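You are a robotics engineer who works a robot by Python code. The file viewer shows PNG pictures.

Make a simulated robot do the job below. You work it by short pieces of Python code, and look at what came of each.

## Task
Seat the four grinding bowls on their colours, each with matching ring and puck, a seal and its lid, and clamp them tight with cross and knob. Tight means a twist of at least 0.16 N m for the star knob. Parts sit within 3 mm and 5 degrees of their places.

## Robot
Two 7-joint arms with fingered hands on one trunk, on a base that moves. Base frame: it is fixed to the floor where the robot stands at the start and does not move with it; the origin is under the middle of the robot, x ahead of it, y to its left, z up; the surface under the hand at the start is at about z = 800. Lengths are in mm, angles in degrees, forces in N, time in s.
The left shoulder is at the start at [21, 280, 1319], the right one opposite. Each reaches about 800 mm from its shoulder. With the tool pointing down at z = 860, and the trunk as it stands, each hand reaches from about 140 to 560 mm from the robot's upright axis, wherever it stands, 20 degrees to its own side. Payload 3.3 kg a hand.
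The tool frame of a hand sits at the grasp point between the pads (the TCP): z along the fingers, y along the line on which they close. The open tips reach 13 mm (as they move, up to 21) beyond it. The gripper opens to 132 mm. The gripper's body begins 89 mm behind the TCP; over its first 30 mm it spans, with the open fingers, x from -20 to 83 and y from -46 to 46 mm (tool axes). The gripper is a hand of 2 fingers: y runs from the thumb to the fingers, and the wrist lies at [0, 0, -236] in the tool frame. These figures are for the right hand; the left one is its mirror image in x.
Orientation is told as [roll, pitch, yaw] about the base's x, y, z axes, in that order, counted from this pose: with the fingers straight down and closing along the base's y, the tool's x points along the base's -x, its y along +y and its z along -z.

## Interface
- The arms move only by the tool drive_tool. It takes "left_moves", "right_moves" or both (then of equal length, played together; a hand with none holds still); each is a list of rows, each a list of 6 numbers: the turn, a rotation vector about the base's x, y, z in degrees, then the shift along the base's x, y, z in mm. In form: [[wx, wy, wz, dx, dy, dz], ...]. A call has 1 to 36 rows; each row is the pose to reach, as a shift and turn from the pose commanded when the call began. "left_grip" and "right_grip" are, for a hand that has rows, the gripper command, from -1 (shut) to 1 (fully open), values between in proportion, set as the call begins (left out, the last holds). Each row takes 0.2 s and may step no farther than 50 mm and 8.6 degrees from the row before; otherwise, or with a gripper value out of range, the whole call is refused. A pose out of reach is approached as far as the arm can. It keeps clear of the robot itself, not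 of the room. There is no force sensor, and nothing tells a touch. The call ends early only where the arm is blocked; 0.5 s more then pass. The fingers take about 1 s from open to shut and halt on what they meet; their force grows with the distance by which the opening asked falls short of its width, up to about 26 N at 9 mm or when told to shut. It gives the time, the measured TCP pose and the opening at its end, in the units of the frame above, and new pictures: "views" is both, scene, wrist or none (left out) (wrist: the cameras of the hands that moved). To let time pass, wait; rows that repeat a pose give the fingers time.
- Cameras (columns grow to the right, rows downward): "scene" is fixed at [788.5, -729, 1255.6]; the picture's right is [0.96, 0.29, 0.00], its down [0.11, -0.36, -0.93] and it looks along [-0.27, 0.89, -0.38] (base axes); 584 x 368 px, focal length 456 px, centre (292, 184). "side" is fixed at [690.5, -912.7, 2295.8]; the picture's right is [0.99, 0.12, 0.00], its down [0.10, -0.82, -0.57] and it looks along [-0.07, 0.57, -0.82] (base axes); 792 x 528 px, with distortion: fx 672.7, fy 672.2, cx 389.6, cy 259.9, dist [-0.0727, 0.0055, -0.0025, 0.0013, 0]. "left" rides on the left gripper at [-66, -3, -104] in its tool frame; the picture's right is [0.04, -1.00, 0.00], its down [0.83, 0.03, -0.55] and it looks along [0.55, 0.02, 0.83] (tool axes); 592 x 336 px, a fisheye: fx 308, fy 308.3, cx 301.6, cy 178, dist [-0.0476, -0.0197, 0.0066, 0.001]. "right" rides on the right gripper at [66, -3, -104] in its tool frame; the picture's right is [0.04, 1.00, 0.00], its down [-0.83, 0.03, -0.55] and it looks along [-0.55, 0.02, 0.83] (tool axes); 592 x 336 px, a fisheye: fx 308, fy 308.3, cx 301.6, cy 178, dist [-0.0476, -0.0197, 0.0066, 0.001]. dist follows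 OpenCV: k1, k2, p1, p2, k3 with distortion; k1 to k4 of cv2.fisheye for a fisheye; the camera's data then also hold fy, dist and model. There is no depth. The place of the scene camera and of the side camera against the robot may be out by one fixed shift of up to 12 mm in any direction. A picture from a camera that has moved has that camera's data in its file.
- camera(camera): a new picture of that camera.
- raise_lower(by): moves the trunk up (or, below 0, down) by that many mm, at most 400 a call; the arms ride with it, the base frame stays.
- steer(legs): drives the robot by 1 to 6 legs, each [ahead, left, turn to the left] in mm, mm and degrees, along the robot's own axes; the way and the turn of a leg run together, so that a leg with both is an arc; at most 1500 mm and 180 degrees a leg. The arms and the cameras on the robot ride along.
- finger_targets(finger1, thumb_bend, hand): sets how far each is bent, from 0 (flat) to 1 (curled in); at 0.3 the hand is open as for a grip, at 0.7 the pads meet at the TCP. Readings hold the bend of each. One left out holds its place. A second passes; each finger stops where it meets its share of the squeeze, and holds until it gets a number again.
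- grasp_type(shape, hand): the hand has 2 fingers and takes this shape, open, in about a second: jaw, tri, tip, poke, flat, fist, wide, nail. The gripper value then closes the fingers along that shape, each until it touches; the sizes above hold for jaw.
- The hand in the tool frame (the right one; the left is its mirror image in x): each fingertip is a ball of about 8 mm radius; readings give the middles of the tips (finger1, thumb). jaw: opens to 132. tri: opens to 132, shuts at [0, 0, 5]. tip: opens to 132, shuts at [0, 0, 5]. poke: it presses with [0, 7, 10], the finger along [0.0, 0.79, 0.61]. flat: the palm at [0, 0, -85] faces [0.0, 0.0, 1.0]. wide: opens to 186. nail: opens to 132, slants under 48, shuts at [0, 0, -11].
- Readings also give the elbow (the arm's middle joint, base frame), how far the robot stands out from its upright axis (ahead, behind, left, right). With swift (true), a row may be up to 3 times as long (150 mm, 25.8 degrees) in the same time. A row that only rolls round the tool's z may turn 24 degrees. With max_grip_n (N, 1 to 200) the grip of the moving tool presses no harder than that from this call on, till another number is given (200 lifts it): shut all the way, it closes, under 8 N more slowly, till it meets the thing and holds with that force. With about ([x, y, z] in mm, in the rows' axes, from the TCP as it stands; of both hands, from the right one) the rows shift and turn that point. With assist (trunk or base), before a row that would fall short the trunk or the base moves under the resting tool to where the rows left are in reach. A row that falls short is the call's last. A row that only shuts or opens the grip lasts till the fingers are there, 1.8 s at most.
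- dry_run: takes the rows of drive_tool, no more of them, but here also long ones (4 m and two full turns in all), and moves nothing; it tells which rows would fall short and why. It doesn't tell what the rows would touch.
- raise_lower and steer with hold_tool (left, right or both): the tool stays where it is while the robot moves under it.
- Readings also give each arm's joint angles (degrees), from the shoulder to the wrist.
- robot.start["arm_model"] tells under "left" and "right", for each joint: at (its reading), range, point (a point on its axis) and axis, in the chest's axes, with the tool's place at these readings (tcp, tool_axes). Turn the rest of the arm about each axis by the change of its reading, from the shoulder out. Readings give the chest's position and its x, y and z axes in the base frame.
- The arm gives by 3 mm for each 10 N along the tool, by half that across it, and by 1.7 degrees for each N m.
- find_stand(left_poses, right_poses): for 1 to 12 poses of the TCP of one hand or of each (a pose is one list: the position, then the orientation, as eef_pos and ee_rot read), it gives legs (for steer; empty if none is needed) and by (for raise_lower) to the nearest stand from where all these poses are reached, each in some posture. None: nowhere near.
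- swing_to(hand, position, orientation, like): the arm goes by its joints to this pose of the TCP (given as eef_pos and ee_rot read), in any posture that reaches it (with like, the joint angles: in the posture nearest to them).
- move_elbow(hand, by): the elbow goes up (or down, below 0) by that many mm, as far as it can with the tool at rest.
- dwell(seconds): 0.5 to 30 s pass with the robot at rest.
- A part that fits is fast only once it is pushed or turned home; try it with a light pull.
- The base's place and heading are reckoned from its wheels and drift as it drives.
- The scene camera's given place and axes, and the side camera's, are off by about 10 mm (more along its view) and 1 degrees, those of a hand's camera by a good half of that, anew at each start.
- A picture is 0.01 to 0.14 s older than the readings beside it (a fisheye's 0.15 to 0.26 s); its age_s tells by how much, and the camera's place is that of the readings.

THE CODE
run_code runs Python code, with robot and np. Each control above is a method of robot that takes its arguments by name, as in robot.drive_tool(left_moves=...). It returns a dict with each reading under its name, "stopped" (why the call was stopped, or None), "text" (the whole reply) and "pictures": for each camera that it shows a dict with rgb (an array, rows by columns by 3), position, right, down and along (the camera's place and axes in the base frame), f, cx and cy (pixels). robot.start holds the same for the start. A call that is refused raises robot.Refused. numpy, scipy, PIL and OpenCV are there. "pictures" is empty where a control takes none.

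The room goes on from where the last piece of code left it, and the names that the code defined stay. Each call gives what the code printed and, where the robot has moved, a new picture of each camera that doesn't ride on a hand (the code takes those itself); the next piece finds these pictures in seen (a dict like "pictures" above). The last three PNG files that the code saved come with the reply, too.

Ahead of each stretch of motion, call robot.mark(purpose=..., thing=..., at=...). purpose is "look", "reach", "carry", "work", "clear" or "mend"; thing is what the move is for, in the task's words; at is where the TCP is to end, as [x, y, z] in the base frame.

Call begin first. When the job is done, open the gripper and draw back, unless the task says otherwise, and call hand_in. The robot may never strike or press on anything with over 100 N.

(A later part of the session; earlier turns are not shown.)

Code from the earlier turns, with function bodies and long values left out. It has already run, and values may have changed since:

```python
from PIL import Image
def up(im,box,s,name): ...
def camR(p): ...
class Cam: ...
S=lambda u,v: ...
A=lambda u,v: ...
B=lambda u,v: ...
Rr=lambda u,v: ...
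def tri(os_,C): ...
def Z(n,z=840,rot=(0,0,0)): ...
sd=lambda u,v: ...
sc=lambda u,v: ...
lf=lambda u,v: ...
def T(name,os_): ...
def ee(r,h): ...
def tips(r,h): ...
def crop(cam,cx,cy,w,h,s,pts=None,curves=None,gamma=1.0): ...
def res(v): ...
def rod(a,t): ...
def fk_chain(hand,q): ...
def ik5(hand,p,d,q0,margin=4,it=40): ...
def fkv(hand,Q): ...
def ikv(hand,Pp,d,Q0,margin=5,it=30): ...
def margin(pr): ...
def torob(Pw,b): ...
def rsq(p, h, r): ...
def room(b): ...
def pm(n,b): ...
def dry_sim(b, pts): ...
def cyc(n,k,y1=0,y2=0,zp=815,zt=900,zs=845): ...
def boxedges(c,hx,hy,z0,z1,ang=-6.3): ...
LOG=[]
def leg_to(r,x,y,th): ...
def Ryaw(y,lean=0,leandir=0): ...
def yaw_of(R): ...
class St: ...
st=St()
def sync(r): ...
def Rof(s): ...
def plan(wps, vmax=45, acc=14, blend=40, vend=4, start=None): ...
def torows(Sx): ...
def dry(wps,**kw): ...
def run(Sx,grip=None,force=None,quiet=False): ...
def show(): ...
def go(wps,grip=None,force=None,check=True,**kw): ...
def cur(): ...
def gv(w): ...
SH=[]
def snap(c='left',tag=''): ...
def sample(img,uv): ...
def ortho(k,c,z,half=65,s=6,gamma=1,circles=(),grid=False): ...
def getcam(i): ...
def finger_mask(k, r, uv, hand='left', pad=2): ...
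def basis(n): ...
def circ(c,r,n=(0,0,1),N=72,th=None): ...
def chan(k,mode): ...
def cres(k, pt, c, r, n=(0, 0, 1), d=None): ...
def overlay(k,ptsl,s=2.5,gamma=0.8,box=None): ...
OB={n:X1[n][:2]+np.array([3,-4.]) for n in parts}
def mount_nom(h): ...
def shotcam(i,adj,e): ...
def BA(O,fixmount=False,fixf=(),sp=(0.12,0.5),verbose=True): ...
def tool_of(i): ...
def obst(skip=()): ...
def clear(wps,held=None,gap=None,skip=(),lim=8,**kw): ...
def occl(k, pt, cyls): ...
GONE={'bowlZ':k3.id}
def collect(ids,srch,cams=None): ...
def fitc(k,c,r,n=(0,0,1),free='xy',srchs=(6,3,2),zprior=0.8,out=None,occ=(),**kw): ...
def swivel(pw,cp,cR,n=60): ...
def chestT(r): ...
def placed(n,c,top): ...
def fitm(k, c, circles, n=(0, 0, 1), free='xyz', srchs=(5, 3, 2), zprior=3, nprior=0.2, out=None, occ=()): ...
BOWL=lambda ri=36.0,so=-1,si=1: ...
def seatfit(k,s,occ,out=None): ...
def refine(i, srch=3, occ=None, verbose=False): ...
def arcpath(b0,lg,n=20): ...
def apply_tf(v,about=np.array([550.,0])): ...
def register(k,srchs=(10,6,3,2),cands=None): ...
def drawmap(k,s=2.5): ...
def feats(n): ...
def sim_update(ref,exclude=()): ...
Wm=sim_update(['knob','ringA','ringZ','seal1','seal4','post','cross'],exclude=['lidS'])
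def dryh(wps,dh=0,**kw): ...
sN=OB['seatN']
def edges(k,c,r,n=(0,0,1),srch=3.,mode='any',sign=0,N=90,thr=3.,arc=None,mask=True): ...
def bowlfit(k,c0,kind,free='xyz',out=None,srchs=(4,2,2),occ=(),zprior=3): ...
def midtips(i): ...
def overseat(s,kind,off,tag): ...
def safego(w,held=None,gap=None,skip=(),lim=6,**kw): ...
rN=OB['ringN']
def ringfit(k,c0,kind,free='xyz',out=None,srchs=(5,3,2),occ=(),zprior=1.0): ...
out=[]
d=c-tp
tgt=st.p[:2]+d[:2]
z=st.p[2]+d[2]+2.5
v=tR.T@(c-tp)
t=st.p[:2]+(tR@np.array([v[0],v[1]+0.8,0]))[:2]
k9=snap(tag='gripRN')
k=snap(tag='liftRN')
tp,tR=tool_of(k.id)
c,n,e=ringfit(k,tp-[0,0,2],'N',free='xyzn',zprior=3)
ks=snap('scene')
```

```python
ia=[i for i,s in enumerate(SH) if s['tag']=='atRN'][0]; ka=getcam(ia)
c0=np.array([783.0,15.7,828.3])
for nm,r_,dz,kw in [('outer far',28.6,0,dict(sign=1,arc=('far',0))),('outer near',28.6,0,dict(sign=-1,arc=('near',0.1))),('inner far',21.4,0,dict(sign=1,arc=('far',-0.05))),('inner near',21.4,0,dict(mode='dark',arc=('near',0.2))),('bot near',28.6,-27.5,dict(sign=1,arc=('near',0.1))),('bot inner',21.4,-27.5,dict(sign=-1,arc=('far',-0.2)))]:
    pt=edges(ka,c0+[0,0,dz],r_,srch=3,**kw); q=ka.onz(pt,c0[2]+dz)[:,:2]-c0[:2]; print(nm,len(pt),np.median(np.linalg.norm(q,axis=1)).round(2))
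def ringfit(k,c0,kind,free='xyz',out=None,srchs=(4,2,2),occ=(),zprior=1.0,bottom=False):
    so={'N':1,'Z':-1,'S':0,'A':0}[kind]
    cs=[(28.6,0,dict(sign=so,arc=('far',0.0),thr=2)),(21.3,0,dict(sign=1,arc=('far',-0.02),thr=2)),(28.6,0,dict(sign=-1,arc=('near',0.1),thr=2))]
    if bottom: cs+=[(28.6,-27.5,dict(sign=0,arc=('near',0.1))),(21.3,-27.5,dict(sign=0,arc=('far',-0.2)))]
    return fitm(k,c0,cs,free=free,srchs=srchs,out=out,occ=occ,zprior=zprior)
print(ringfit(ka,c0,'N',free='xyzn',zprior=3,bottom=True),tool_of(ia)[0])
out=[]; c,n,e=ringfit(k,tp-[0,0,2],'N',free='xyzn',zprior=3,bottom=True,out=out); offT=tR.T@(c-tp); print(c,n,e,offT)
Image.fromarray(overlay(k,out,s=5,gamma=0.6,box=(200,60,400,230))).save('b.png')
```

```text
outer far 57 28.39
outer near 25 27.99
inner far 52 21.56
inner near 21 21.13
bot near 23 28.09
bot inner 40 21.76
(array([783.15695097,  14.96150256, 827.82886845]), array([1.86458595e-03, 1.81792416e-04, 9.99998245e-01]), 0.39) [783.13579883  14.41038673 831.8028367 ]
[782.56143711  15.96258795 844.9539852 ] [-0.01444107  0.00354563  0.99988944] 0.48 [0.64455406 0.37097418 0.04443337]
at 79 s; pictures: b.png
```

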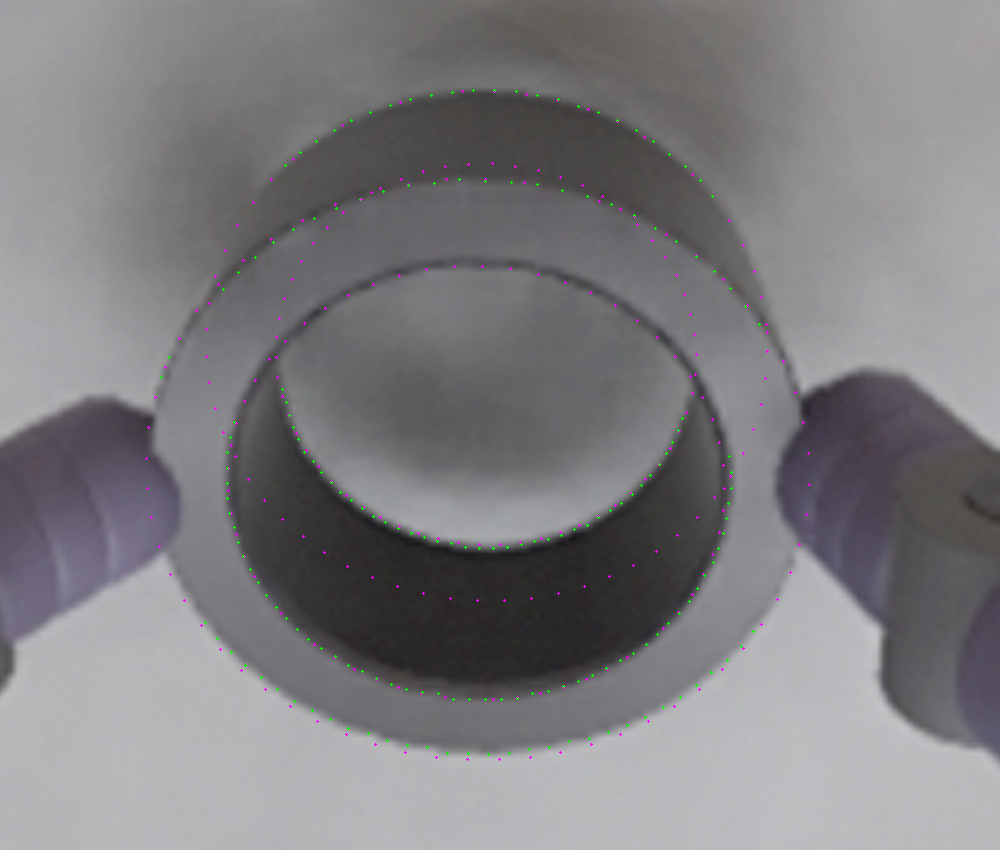

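```python
def ringfit(k,c0,kind,free='xyz',out=None,srchs=(4,2,2),occ=(),zprior=1.0,bottom=False):
    so={'N':1,'Z':-1,'S':0,'A':0}[kind]; ro,ri={'N':(28.3,21.5),'Z':(28.6,21.1)}.get(kind,(28.5,21.3))
    cs=[(ro,0,dict(sign=so,arc=('far',0.0),thr=2)),(ri,0,dict(sign=1,arc=('far',-0.02),thr=2)),(ro-0.2,0,dict(sign=-1,arc=('near',0.1),thr=2))]
    if bottom: cs+=[(ro-0.1,-27.5,dict(sign=0,arc=('near',0.1))),(ri+0.2,-27.5,dict(sign=0,arc=('far',-0.2)))]
    return fitm(k,c0,cs,free=free,srchs=srchs,out=out,occ=occ,zprior=zprior)
del OB['ringN']
b=OB['bowlN_p']; t=b-(tR@offT)[:2]
w=[(*st.p[:2],890,100),(640,-110,908,100),(520,-135,908,100),(*(t+[0,-3]),905,100),(*t,882,100)]
safego(w,held=(29,29),skip=['bowlN_p'],vmax=40,acc=10,blend=[30,50,40,20])
def overbowl(kind,offT,tag,what='ring',gamma=0.6):
    k=snap(tag=tag); tp,tR=tool_of(k.id); out=[]; c0=tp+tR@offT
    if what=='ring': c,n,e=ringfit(k,c0,kind,free='xyzn',zprior=3,bottom=True,out=out); rr=30
    occ=[(c[:2],rr,c[2]-29,c[2]+0.5)]
    cb,_,eb=bowlfit(k,[*OB['bowl'+kind+'_p'],858.5],kind,out=out,occ=occ,zprior=1.2)
    dl=cb-(c-14*n); print('tp',tp.round(1),what,c.round(2),n.round(3),e,'bowl',cb.round(2),eb,'delta',dl.round(2),'offT',(tR.T@(c-tp)).round(2))
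    Image.fromarray(overlay(k,out,s=4,gamma=gamma,box=(170,20,440,280))).save('a.png'); return k,c,n,cb,tp
k,c,n,cb,tp=overbowl('N',offT,'ringOverN')
```

```text
t 83.5 pos [401.8, -118.8, 881.2] err [ 1.7  2.5 -0.8] rot [0.2, -0.1, 99.9] gap 50.9 tips [[0.5, 34.3, 4.7], [0.5, -32.8, 4.8]] q [68, 20, -104, 94, -69, -22, 76] elb [584, -64, 1260] chest [202.0, 169.4, 1370.2]
tp [ 401.7 -118.9  882.1] ring [ 401.66 -119.09  882.21] [0.014 0.009 1.   ] 0.34 bowl [ 398.68 -120.94  859.01] 0.43 delta [-2.78 -1.73 -9.2 ] offT [ 0.14  0.09 -0.12]
at 84 s; pictures: scene, side, a.png
```

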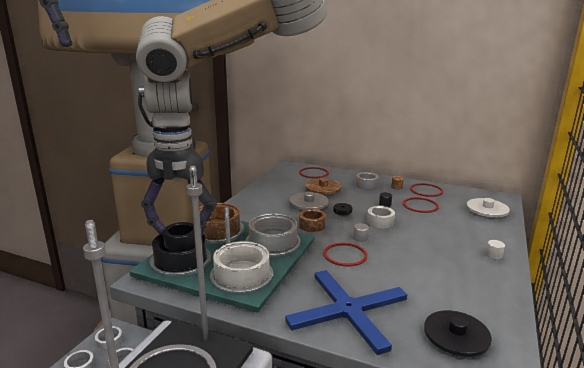

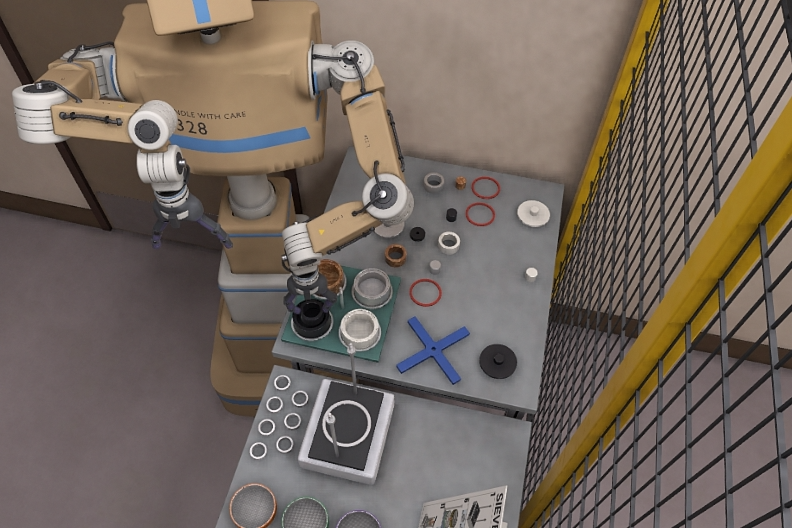

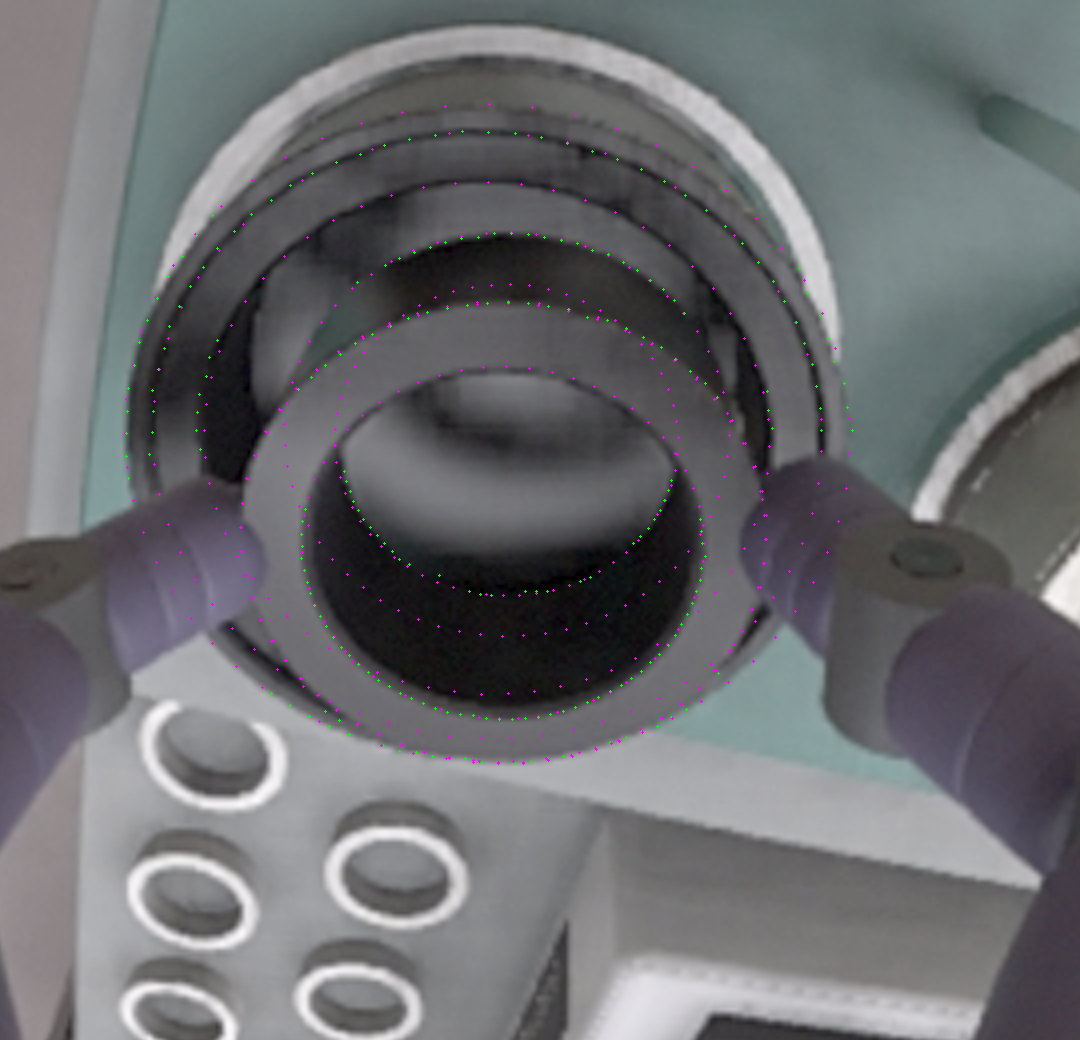

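```python
t=st.p[:2]+(cb-c)[:2]; z=st.p[2]+cb[2]+10.5-tp[2]
go([(*t,z+6,100),(*t,z,100)],vmax=6,acc=4,vend=2)
k,c,n,cb,tp=overbowl('N',offT,'ringInN')
```

```text
t 84.4 pos [397.4, -123.3, 869.3] err [ 0.2 -0.1 -0.1] rot [0.2, -0.2, 99.9] gap 50.9 tips [[0.5, 34.3, 4.7], [0.5, -32.8, 4.8]] q [67, 19, -105, 91, -68, -22, 74] elb [577, -65, 1252] chest [201.9, 169.4, 1370.2]
tp [ 396.8 -122.3  869.1] ring [ 396.66 -122.63  869.08] [0.001 0.001 1.   ] 0.28 bowl [ 397.53 -122.53  856.32] 0.34 delta [0.88 0.13 1.25] offT [ 0.34  0.23 -0.01]
at 84 s; pictures: scene, side, a.png
```

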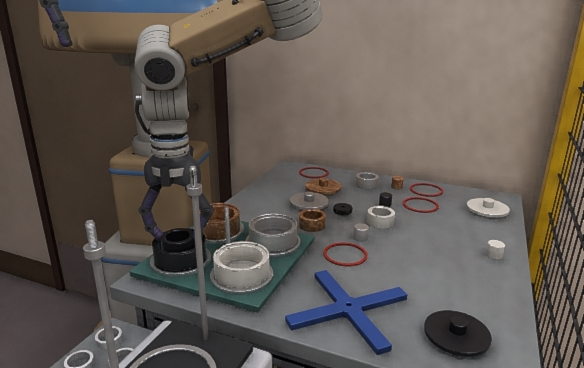

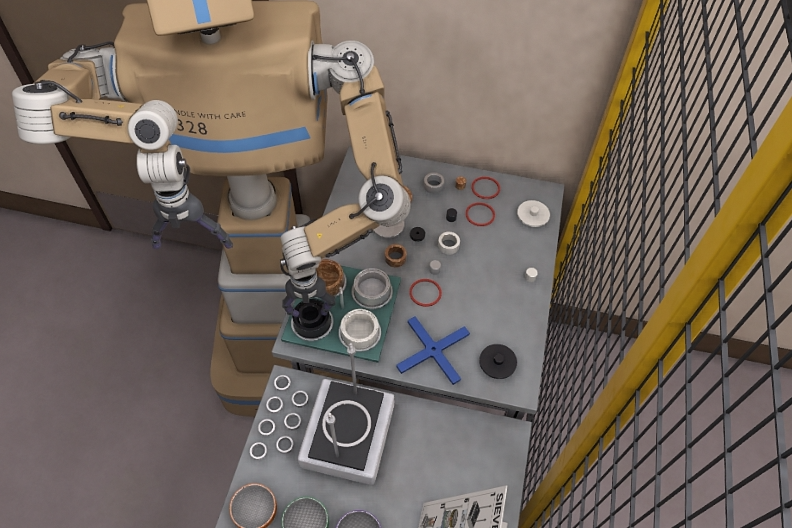

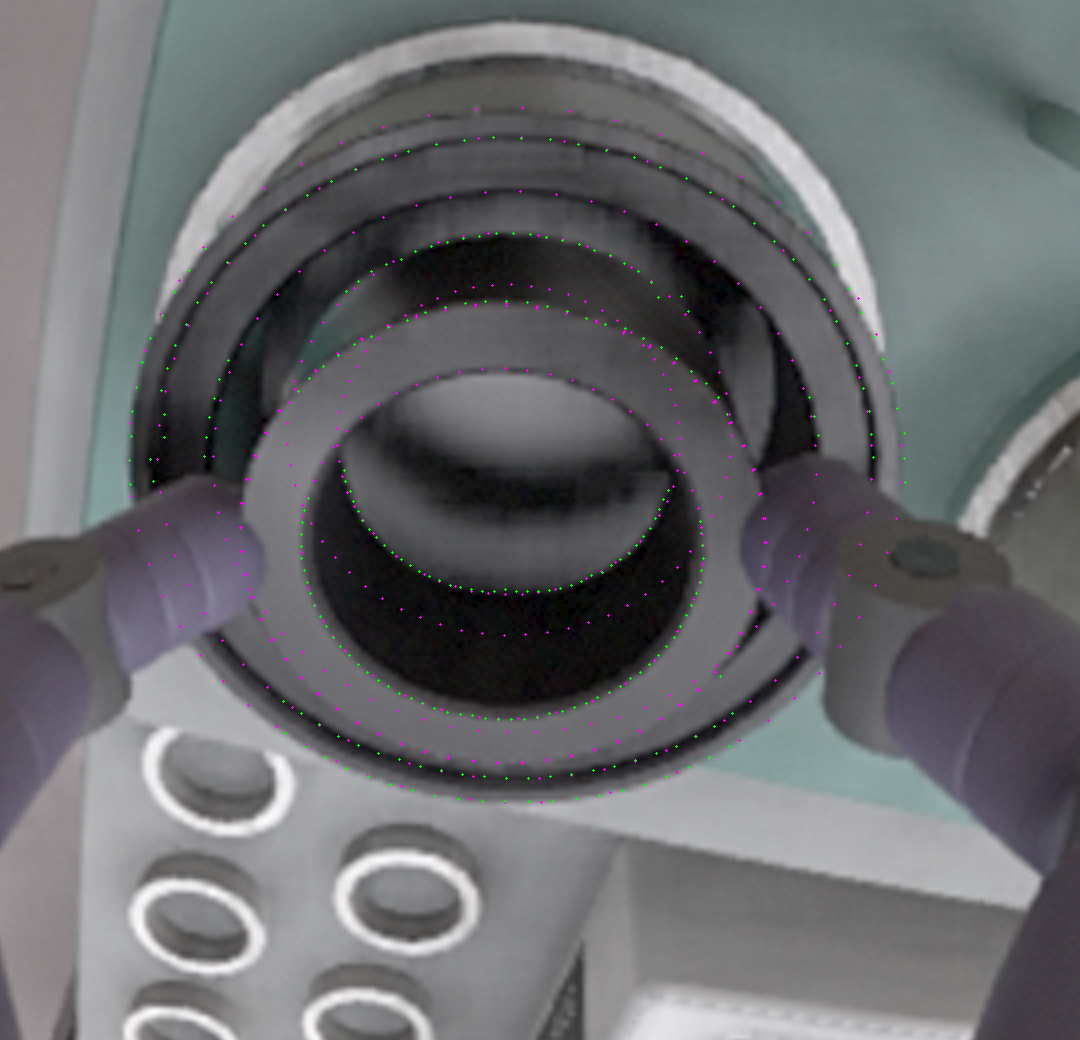

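```python
run([cur()+[0.7,0.1,-2.6,0,0,0]])
robot.mark(purpose='clear',thing='nitride ring',at=[*st.p[:2],905])
run([cur()],grip=gv(60))
k=snap(tag='ringRelN'); tp,tR=tool_of(k.id); out=[]
cb,_,eb=bowlfit(k,[*cb[:2],857],'N',out=out,zprior=1.5)
c,n,e=ringfit(k,cb-[0,0,8],'N',free='xyz',zprior=3,out=out); print(tp,cb,c,e,(c-cb).round(2))
Image.fromarray(overlay(k,out,s=4,gamma=0.6,box=(170,20,440,280))).save('a.png')
```

```text
t 85.0 pos [397.7, -122.6, 867.5] err [-0.2  0.5  0.7] rot [0.3, -0.1, 99.8] gap 50.7 tips [[0.5, 34.3, 4.7], [0.4, -33.2, 4.0]] q [67, 19, -105, 90, -67, -22, 74] elb [574, -65, 1254] chest [201.7, 169.6, 1370.3]
t 86.3 pos [398.4, -122.7, 868.0] err [0.5 0.4 1.2] rot [0.2, -0.1, 99.9] gap 56.8 tips [[0.2, 36.2, 4.7], [0.4, -36.8, 4.9]] q [67, 19, -105, 90, -67, -22, 74] elb [578, -67, 1251] chest [201.8, 169.9, 1370.3]
[ 397.80533536 -121.72841798  868.3276492 ] [ 398.14019372 -120.86794865  858.62341003] [ 399.14128606 -121.54726047  851.78041314] 0.66 [ 1.   -0.68 -6.84]
at 86 s; pictures: scene, side, a.png
```

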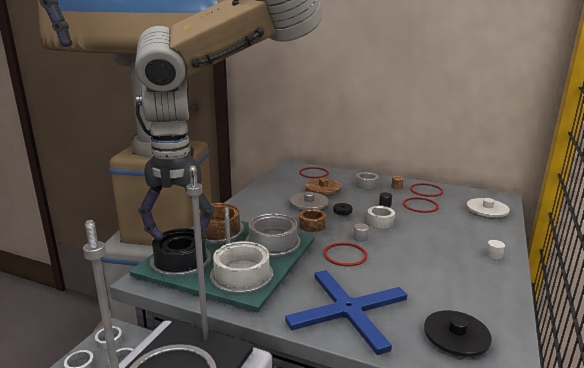

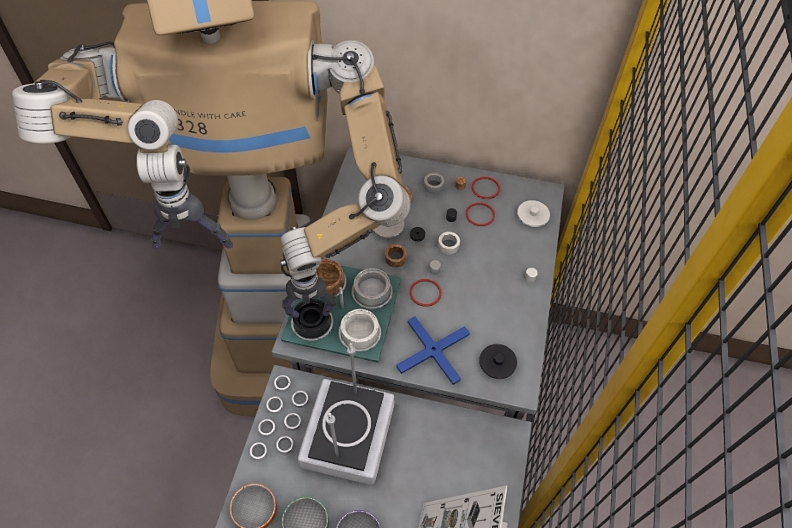

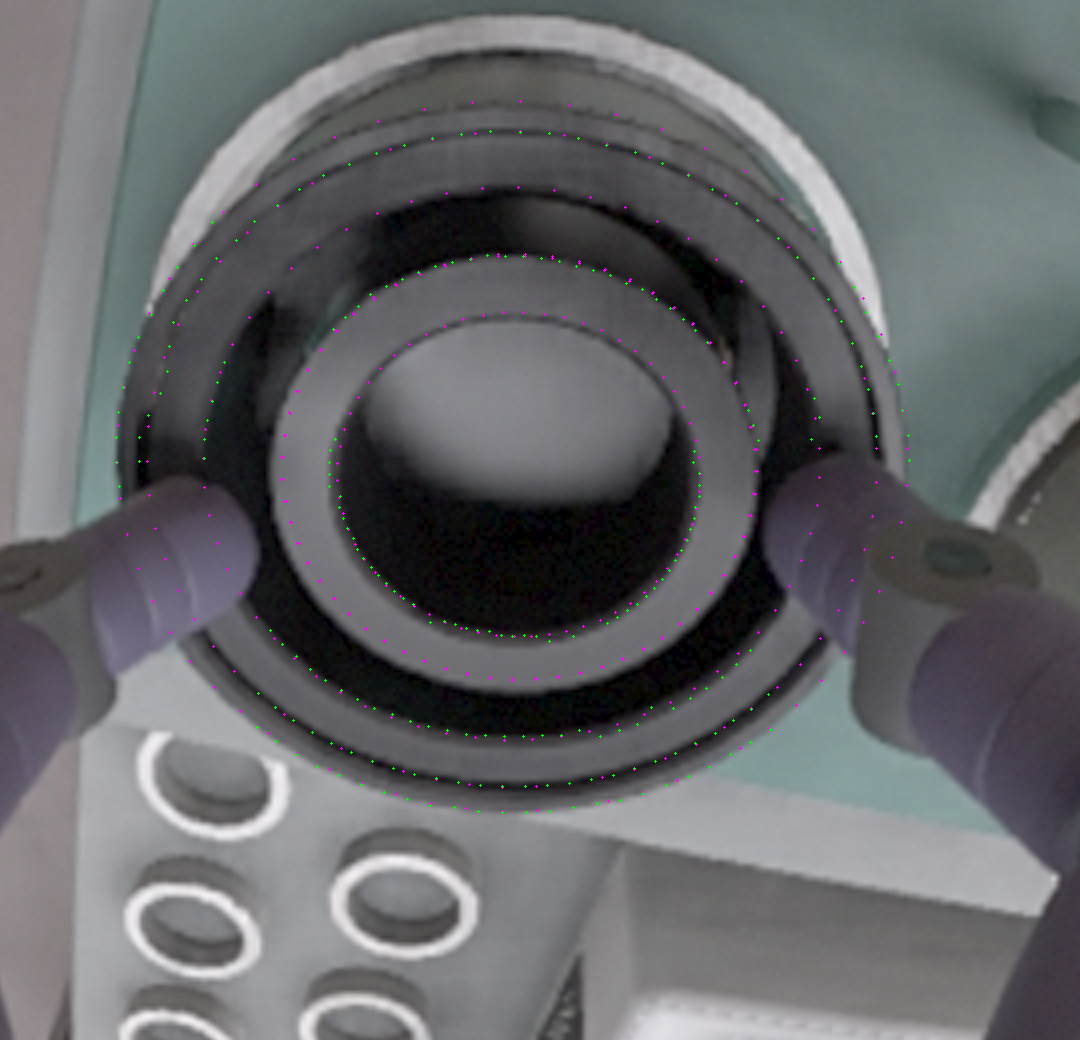

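```python
def ringin(k,c0,out=None,occ=(),free='xyz',zprior=3):
    return fitm(k,c0,[(28.3,0,dict(sign=-1,thr=2)),(21.4,0,dict(sign=1,arc=('far',-0.02),thr=2))],free=free,srchs=(5,3,2),out=out,occ=occ,zprior=zprior)
c,n,e=ringin(k,cb-[0,0,6]); print('ring in N',(c-cb).round(2),e); REL={'ringN':(c-cb)}
def lift_exit(zt=905): return [(*st.p[:2],zt,st.yaw)]
def reach_ring(kind,via,yaw):
    n='ring'+kind; p=OB[n]
    robot.mark(purpose='reach',thing=NAME[kind]+' ring',at=[*p,830])
    safego(via+[(*p,852,yaw)],gap=69,grip=gv(69),skip=[m for m in OB if m.endswith('_p') and np.linalg.norm(OB[m]-st.p[:2])<10],blend=BL(via))
    k=snap(tag='hoverR'+kind); tp,tR=tool_of(k.id); out=[]
    c,nn,e=ringfit(k,[*p,828.3],kind,out=out,srchs=(7,4,2),bottom=False); d=c-tp; print('ring',c.round(2),e,'d',d.round(2))
    Image.fromarray(overlay(k,out,s=2.5,gamma=0.7)).save('a.png'); return k,c,d
BL=lambda via:[30]+[60]*(len(via)-2)+[30]
NAME={'N':'nitride','Z':'zirconia','S':'steel','A':'agate'}
p=OB['ringZ']
k,c,d=reach_ring('Z',lift_exit(900)+[(530,-135,905,100),(*(p+[-25,-40]),890,100)],100)
```

```text
ring in N [ 0.37 -0.04 -3.38] 0.28
t 90.5 pos [730.9, 160.4, 849.9] err [ 0.3 -1.2 -2.1] rot [-0.1, -0.1, 99.9] gap 69.0 tips [[0.2, 42.8, 4.7], [0.9, -42.9, 4.0]] q [46, 91, -121, 108, -15, -16, 7] elb [771, 214, 1348] chest [204.6, 171.5, 1370.5]
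ring [727.91 161.82 829.68] 0.51 d [ -2.14   1.22 -21.72]
at 91 s; pictures: scene, side, a.png
```

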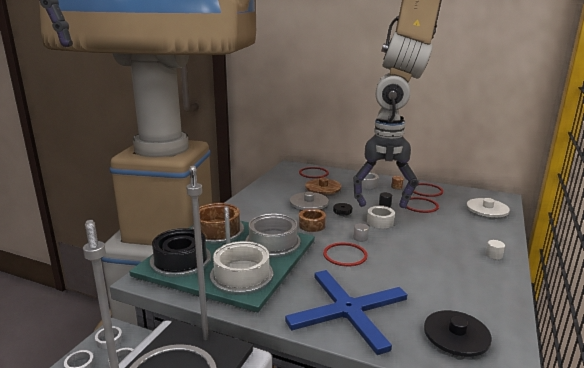

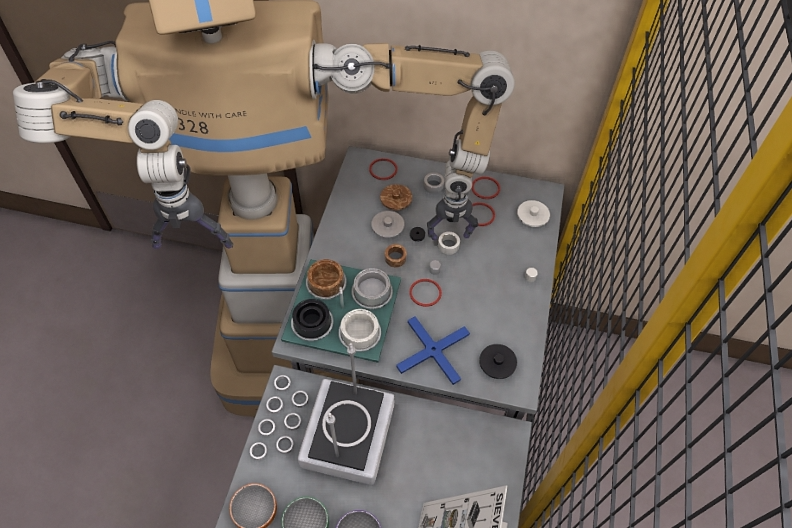

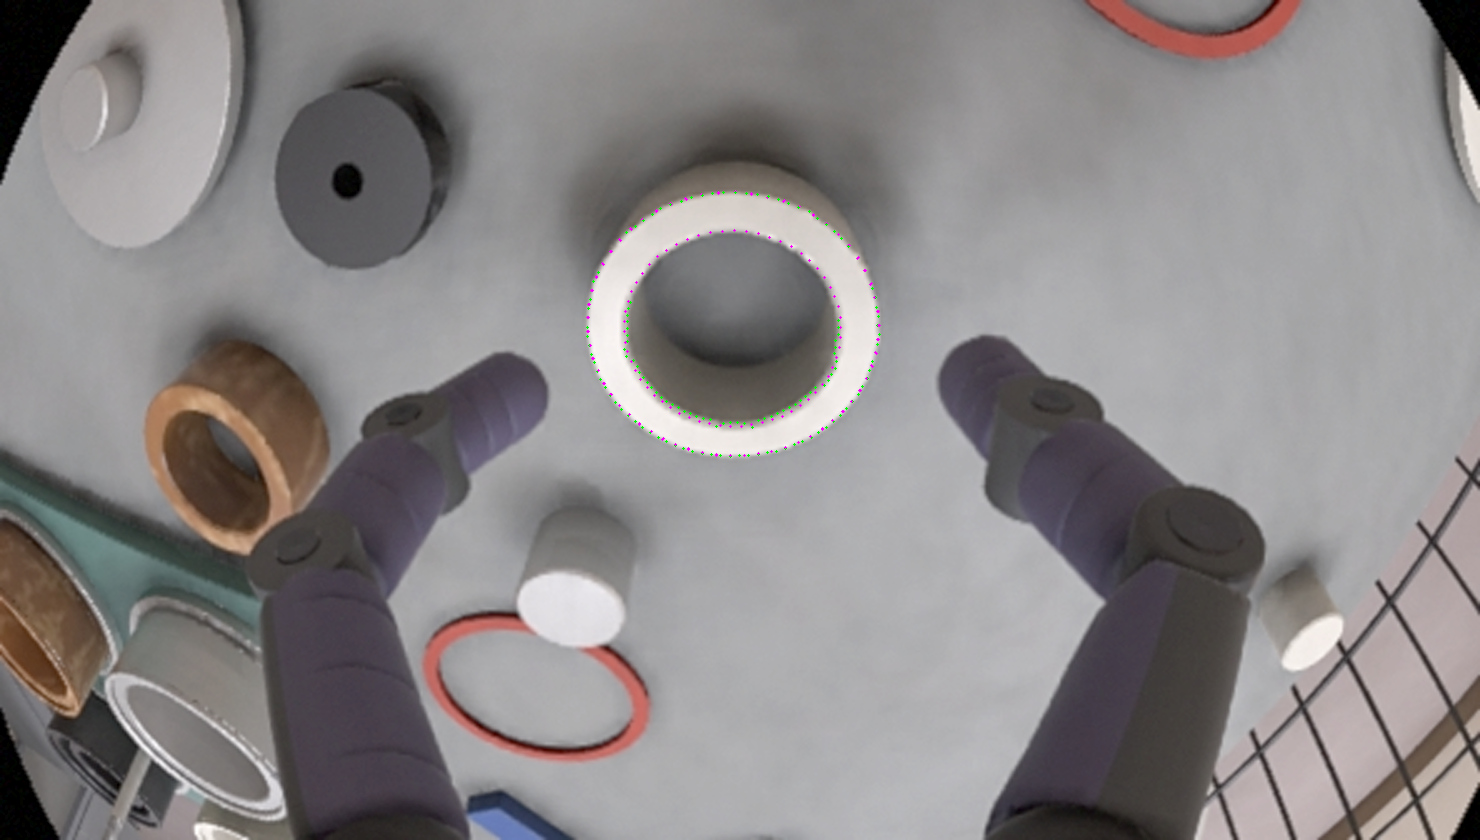

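```python
def grip_ring(kind,d,dz=0.7,force=15):
    n='ring'+kind; t=st.p[:2]+d[:2]; z=st.p[2]+d[2]+dz; y=st.yaw
    go([(*t,z+10,y),(*t,z,y)],vmax=10,acc=6,vend=3)
    run([cur()],grip=-1,force=force)
    k=snap(tag='gripR'+kind); GONE[n]=k.id; tp,tR=tool_of(k.id)
    c,nn,e=ringfit(k,tp,kind,zprior=3); offT=tR.T@(c-tp); print('offT',offT.round(2),e)
    assert 46<st.r['left_finger_gap']<57 and offT[2]<3.3, 'grip'
    del OB[n]; return offT
def carry_ring(kind,offT,via,yaw):
    b=OB['bowl'+kind+'_p']; t=b-(Ryaw(yaw)@offT)[:2]
    robot.mark(purpose='carry',thing=NAME[kind]+' ring',at=[*t,868])
    safego(via+[(*t,879,yaw)],held=(29,29),skip=['bowl'+kind+'_p'],vmax=40,acc=10,blend=[30]+[50]*(len(via)-2)+[20])
    return overbowl(kind,offT,'ringOver'+kind,gamma=0.8)
offT=grip_ring('Z',d)
b=OB['bowlZ_p']
k,c,n,cb,tp=carry_ring('Z',offT,[(*st.p[:2],885,100),(640,-40,905,100),(*(b+[3,2]),905,100)],100)
```

```text
t 91.6 pos [727.6, 162.2, 831.4] err [-0.9 -0.6  0.4] rot [0.0, -0.1, 99.9] gap 69.0 tips [[0.2, 42.8, 4.7], [0.9, -42.9, 4.0]] q [43, 87, -123, 104, -10, -16, 8] elb [773, 196, 1333] chest [204.6, 171.4, 1370.4]
t 93.0 pos [727.8, 161.9, 831.3] err [-0.7 -0.9  0.3] rot [-0.1, -0.1, 99.9] gap 51.9 tips [[0.6, 34.7, 5.0], [-0.2, -33.7, 3.7]] q [43, 87, -123, 104, -10, -16, 8] elb [773, 196, 1333] chest [204.7, 171.4, 1370.4]
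offT [ 0.15 -0.54  0.89] 0.71
t 96.8 pos [522.2, -139.7, 878.0] err [-0.   0.3 -1. ] rot [-0.1, -0.1, 99.9] gap 51.9 tips [[0.6, 34.7, 5.0], [-0.2, -33.7, 3.7]] q [67, 38, -100, 91, -65, -18, 54] elb [660, -23, 1272] chest [204.0, 170.9, 1372.3]
tp [ 521.7 -139.5  879. ] ring [ 522.62 -139.6   878.01] [0.022 0.008 1.   ] 0.51 bowl [ 520.49 -138.62  858.75] 0.37 delta [-1.82  1.08 -5.27] offT [ 0.26 -0.93  0.97]
at 97 s; pictures: scene, side, a.png
```

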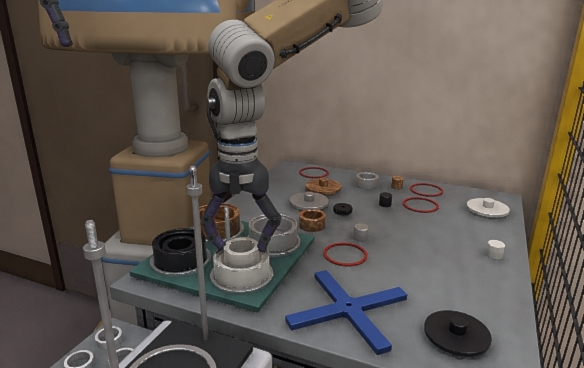

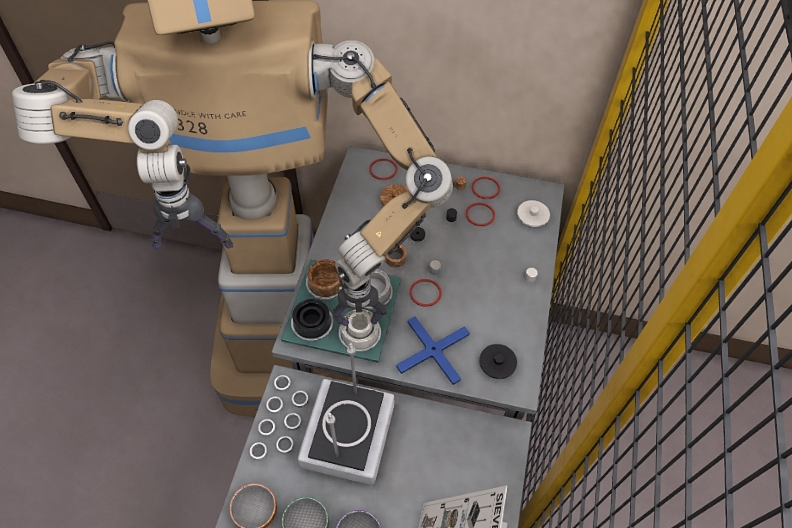

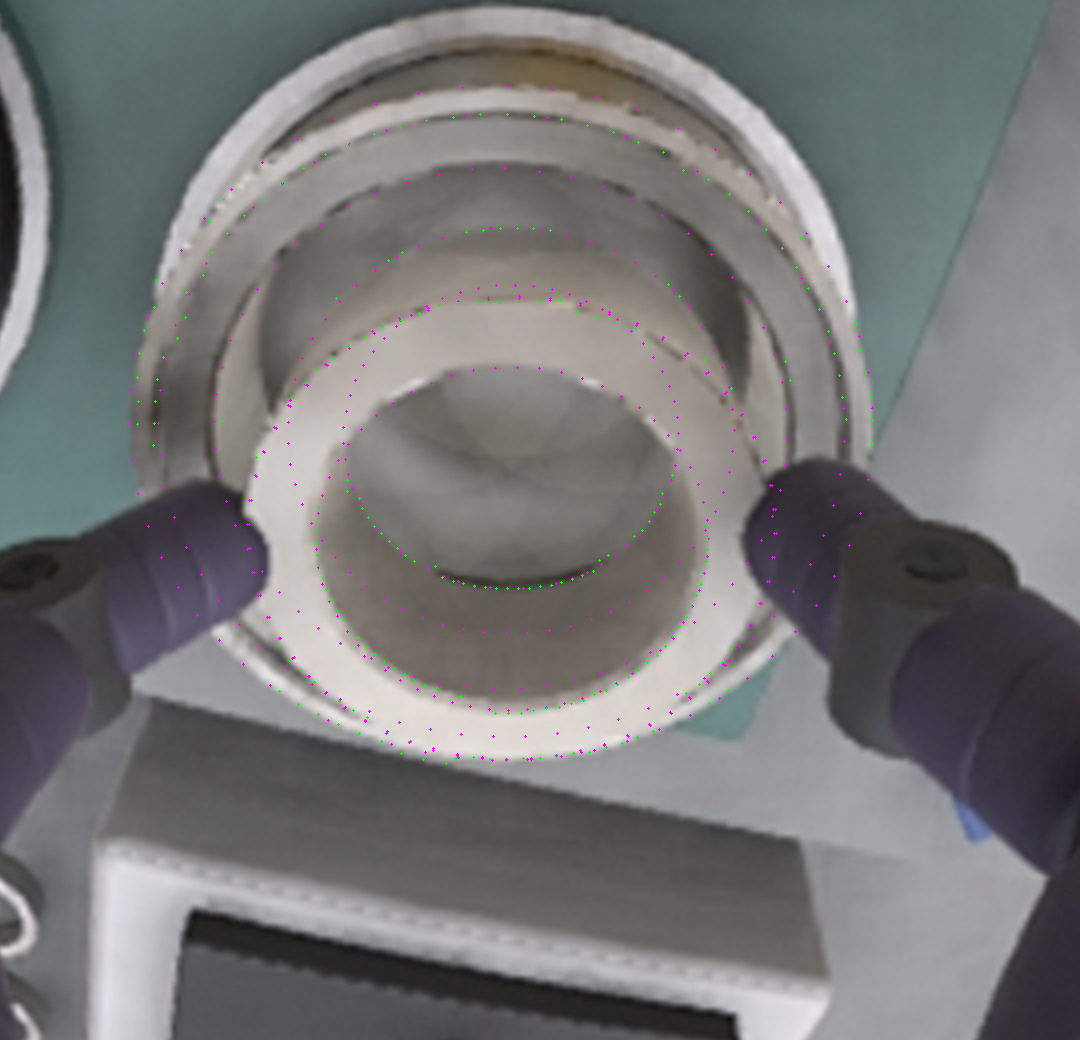

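```python
def set_ring(kind,offT,c,n,cb,tp):
    t=st.p[:2]+0.85*(cb-(c-14*n))[:2]; z=st.p[2]+cb[2]+10.3-tp[2]; y=st.yaw
    go([(*t,z+5,y),(*t,z,y)],vmax=6,acc=4,vend=2)
    k,c,n,cb,tp=overbowl(kind,offT,'ringIn'+kind,gamma=0.8)
    dl=(cb-(c-14*n))[:2]; dz=min(0,cb[2]+10.5-tp[2]); print(dl,dz)
    if np.linalg.norm(dl)>3 or dz<-4: raise RuntimeError('check')
    if np.linalg.norm(dl)>1.1 or dz<-1.5: run([cur()+[*(0.8*dl),dz,0,0,0]])
    robot.mark(purpose='clear',thing=NAME[kind]+' ring',at=[*st.p[:2],900])
    run([cur()],grip=gv(60))
    k=snap(tag='ringRel'+kind); out=[]
    cb,_,eb=bowlfit(k,cb,kind,out=out,zprior=1.5)
    c,n,e=ringin(k,cb-[0,0,4],out=out); print('ring in bowl',(c-cb).round(2),e,eb); REL['ring'+kind]=c-cb
    Image.fromarray(overlay(k,out,s=4,gamma=0.8,box=(170,20,440,280))).save('b.png')
set_ring('Z',offT,c,n,cb,tp)
```

```text
t 97.9 pos [518.6, -138.5, 867.5] err [-2.1  0.5 -1.6] rot [0.0, -0.1, 99.9] gap 51.9 tips [[0.6, 34.7, 5.0], [-0.2, -33.7, 3.7]] q [66, 37, -101, 89, -64, -19, 53] elb [655, -20, 1264] chest [204.0, 170.8, 1372.3]
tp [ 518.6 -138.8  868.7] ring [ 519.55 -138.86  867.52] [0.022 0.006 1.   ] 0.54 bowl [ 521.39 -138.92  858.66] 0.64 delta [2.14 0.04 5.13] offT [ 0.22 -0.93  1.2 ]
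[2.14304409 0.03604578] 0
t 98.5 pos [522.2, -138.5, 868.3] err [-0.2  0.5 -0.8] rot [0.0, -0.1, 99.9] gap 51.9 tips [[0.6, 34.7, 5.0], [-0.2, -33.7, 3.7]] q [66, 37, -101, 89, -64, -19, 53] elb [659, -23, 1266] chest [204.0, 170.9, 1372.3]
t 99.4 pos [522.0, -138.5, 868.8] err [-0.4  0.5 -0.3] rot [0.0, -0.1, 99.9] gap 59.4 tips [[0.0, 36.7, 4.2], [0.9, -38.0, 3.7]] q [66, 37, -101, 89, -64, -19, 53] elb [655, -22, 1270] chest [203.8, 171.0, 1372.3]
ring in bowl [-0.69  0.52 -3.64] 0.24 0.49
at 99 s; pictures: scene, side, a.png, b.png
```

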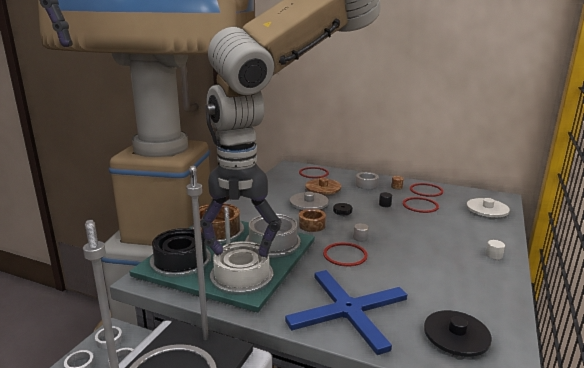

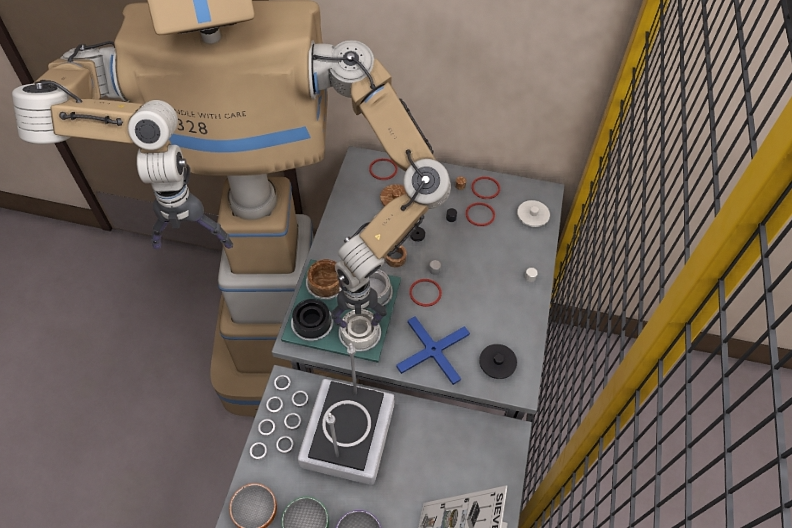

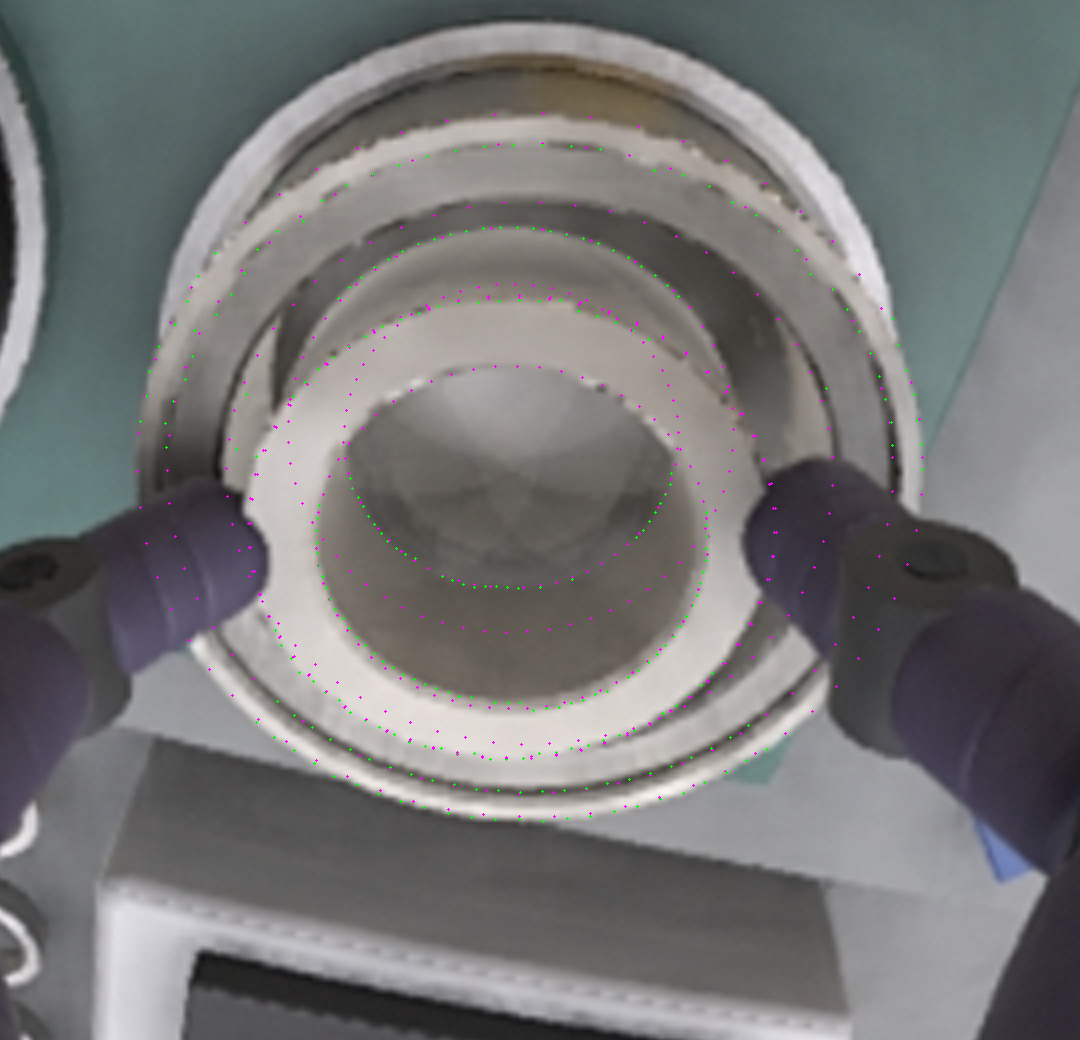

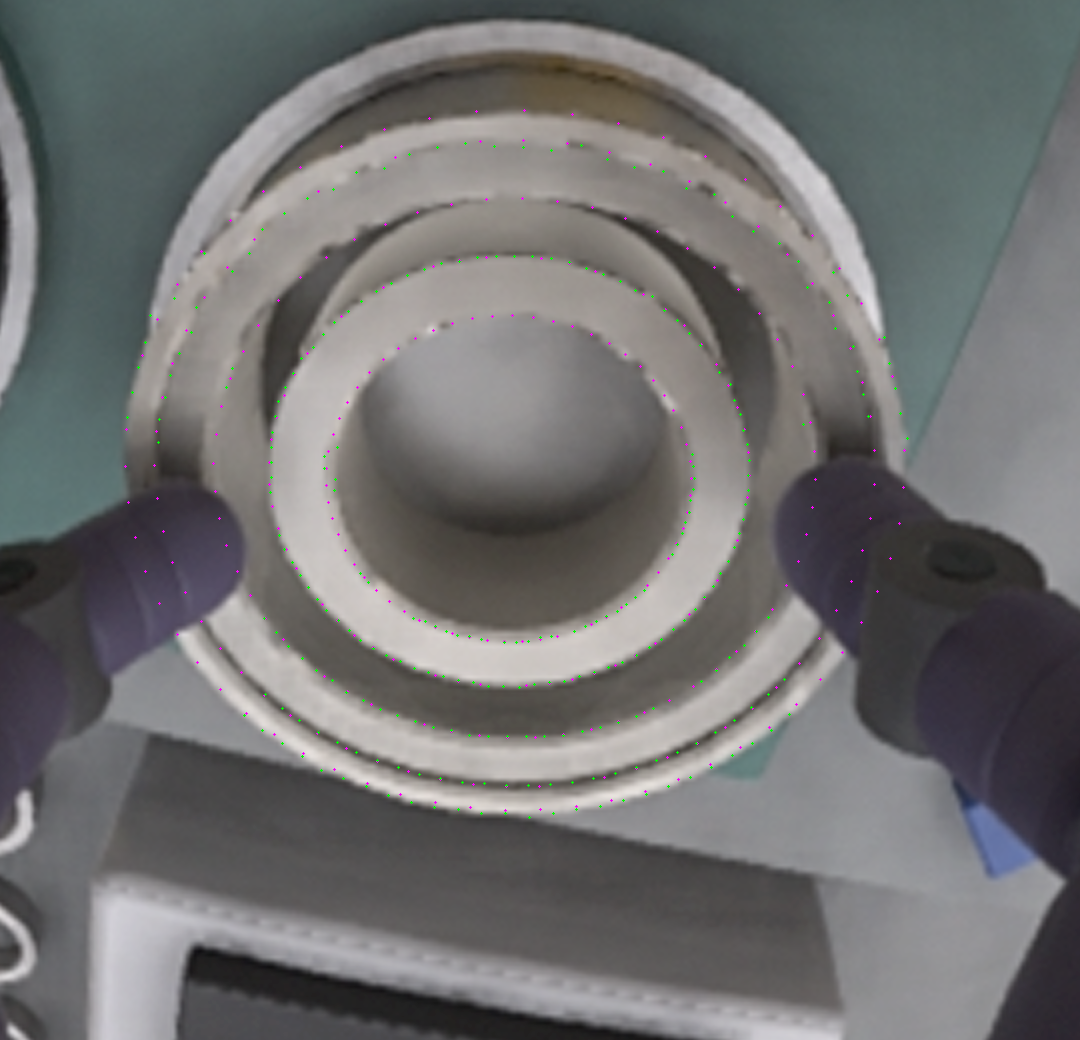

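```python
def wall_y(x):  # wall in the present frame
    z=np.array([Wm[0]*(xx+1j*(585-0.11*xx))+Wm[1] for xx in (200,1100)]); return np.interp(x,z.real,z.imag)
def swivel(pw,cp,cR,n=80,rows=8):
    rng=np.random.default_rng(0); Q0=np.c_[rng.uniform(-40,150,n),rng.uniform(-10,130,n),rng.uniform(-140,20,n),rng.uniform(30,140,n),rng.uniform(-80,30,n),rng.uniform(-60,40,n),np.zeros(n)]
    Q,e,dd=ikv('left',np.tile(cR.T@(np.array(pw)-cp),(n,1)),cR.T@np.array([0,0,-1.]),Q0,margin=1,it=40)
    Q=Q[(e<1)&(Q[:,2]<0)]; x,R,pts,axs=fkv('left',Q); E=cp+pts[:,3]@cR.T; o=np.argsort(Q[:,4]); 
    for i in o[np.unique(np.linspace(0,len(o)-1,rows).astype(int))] if len(o) else []: print('  ',Q[i].round().astype(int),'elbow',E[i].round(),'wall',round(wall_y(E[i,0])-E[i,1]))
cp,cR=chestT(st.r); print(wall_y([400,600,800,1000]))
for n in ['ringS','puckA','seal3','seal4','lidA','lidS','ringA']:
    print(n,OB[n].round()); swivel([*OB[n],845],cp,cR,rows=6)
```

```text
[537.10775245 509.48126523 481.85477802 454.22829081]
ringS [676. 373.]
   [-64  76 -56 101  32 -15   0] elbow [ 750.  291. 1319.] wall 198
   [-42  78 -85 100  38 -17   0] elbow [ 755.  271. 1306.] wall 217
   [ -19   78 -113  100   44  -19    0] elbow [ 756.  254. 1293.] wall 234
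   [  -8   76 -126   99   47  -20    0] elbow [ 756.  245. 1285.] wall 243
   [   5   73 -145   98   52  -22    0] elbow [ 753.  229. 1270.] wall 259
   [   6   73 -146   98   52  -23    0] elbow [ 753.  228. 1269.] wall 260
puckA [753. 380.]
   [ 101  146 -146   85  -40   -5    0] elbow [ 634.  427. 1305.] wall 78
   [ 101  146 -146   85  -40   -5    0] elbow [ 634.  427. 1305.] wall 78
   [ 101  146 -146   85  -40   -5    0] elbow [ 635.  426. 1306.] wall 78
   [-34  81 -93  85  37  -4   0] elbow [ 759.  260. 1311.] wall 228
   [  -4   78 -132   84   45   -8    0] elbow [ 759.  240. 1294.] wall 247
   [   6   76 -146   83   49  -10    0] elbow [ 758.  230. 1284.] wall 257
seal3 [828. 380.]
   [ 124  146 -120   54  -66  -17    0] elbow [ 646.  385. 1233.] wall 119
   [ 112  138 -141   61  -51    2    0] elbow [ 671.  388. 1276.] wall 112
   [ 109  136 -146   63  -46    5    0] elbow [ 678.  386. 1286.] wall 113
   [-43  79 -79  66  33  12   0] elbow [ 755.  270. 1307.] wall 218
   [ -10   76 -128   63   46    5    0] elbow [ 755.  248. 1285.] wall 240
   [   0   73 -146   61   53    0    0] elbow [ 752.  239. 1272.] wall 249
seal4 [523. 423.]
   [-64  52 -65 105  48 -25   0] elbow [ 678.  381. 1277.] wall 117
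   [-61  53 -70 104  51 -26   0] elbow [ 681.  375. 1270.] wall 124
   [ -40   55 -101  103   63  -32    0] elbow [ 690.  337. 1232.] wall 160
   [ -32   54 -114  102   68  -35    0] elbow [ 688.  321. 1215.] wall 176
   [ -22   50 -129  101   75  -40    0] elbow [ 682.  302. 1192.] wall 197
   [ -17   47 -139  100   80  -43    0] elbow [ 674.  289. 1177.] wall 210
lidA [571. 317.]
   [-64  66 -46 119  28 -37   0] elbow [ 726.  329. 1295.] wall 163
   [-50  70 -66 119  35 -38   0] elbow [ 736.  303. 1283.] wall 188
   [-24  71 -99 118  44 -39   0] elbow [ 742.  267. 1265.] wall 223
   [ -11   70 -115  118   48  -40    0] elbow [ 743.  250. 1254.] wall 240
   [   2   67 -133  117   54  -42    0] elbow [ 740.  228. 1240.] wall 262
   [  11   63 -146  117   59  -43    0] elbow [ 735.  209. 1226.] wall 282
lidS [558. 213.]
   [-62  51 -10 127 -18 -52   0] elbow [ 687.  363. 1261.] wall 134
   [-30  72 -62 127   4 -52   0] elbow [ 747.  258. 1269.] wall 231
   [-10  74 -85 127   9 -52   0] elbow [ 752.  231. 1268.] wall 257
   [  21   72 -122  127   17  -52    0] elbow [ 754.  190. 1263.] wall 299
   [  36   68 -143  126   23  -53    0] elbow [ 750.  157. 1257.] wall 331
   [  39   66 -146  126   24  -53    0] elbow [ 749.  151. 1256.] wall 338
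ringA [589. 105.]
   [-31  47  -4 119 -71 -51   0] elbow [ 686.  288. 1189.] wall 210
   [-17  66 -35 121 -51 -46   0] elbow [ 739.  231. 1239.] wall 260
   [ 11  73 -73 121 -39 -43   0] elbow [ 754.  185. 1264.] wall 303
   [  39   72 -107  122  -31  -42    0] elbow [ 757.  150. 1278.] wall 338
   [  65   65 -141  122  -20  -41    0] elbow [ 751.   99. 1294.] wall 390
   [  68   64 -146  122  -18  -41    0] elbow [ 748.   90. 1296.] wall 399
at 99 s; pictures: none, as the robot has not moved
```

```python
p=OB['ringS']; b=OB['bowlS_p']
for y in (100,140,180):
    w=[(*st.p[:2],895,100),(650,-50,900,(100+y)/2),(715,170,885,y),(*(p+[8,-25]),880,y),(*p,830,y),(*p,880,y),(700,180,890,y),(*(b+[20,10]),905,y),(*b,868,y)]
    print(y,dry(w,blend=15))
```

```text
100 every row is in reach
140 every row is in reach
180 every row is in reach
at 99 s; pictures: scene, side
```

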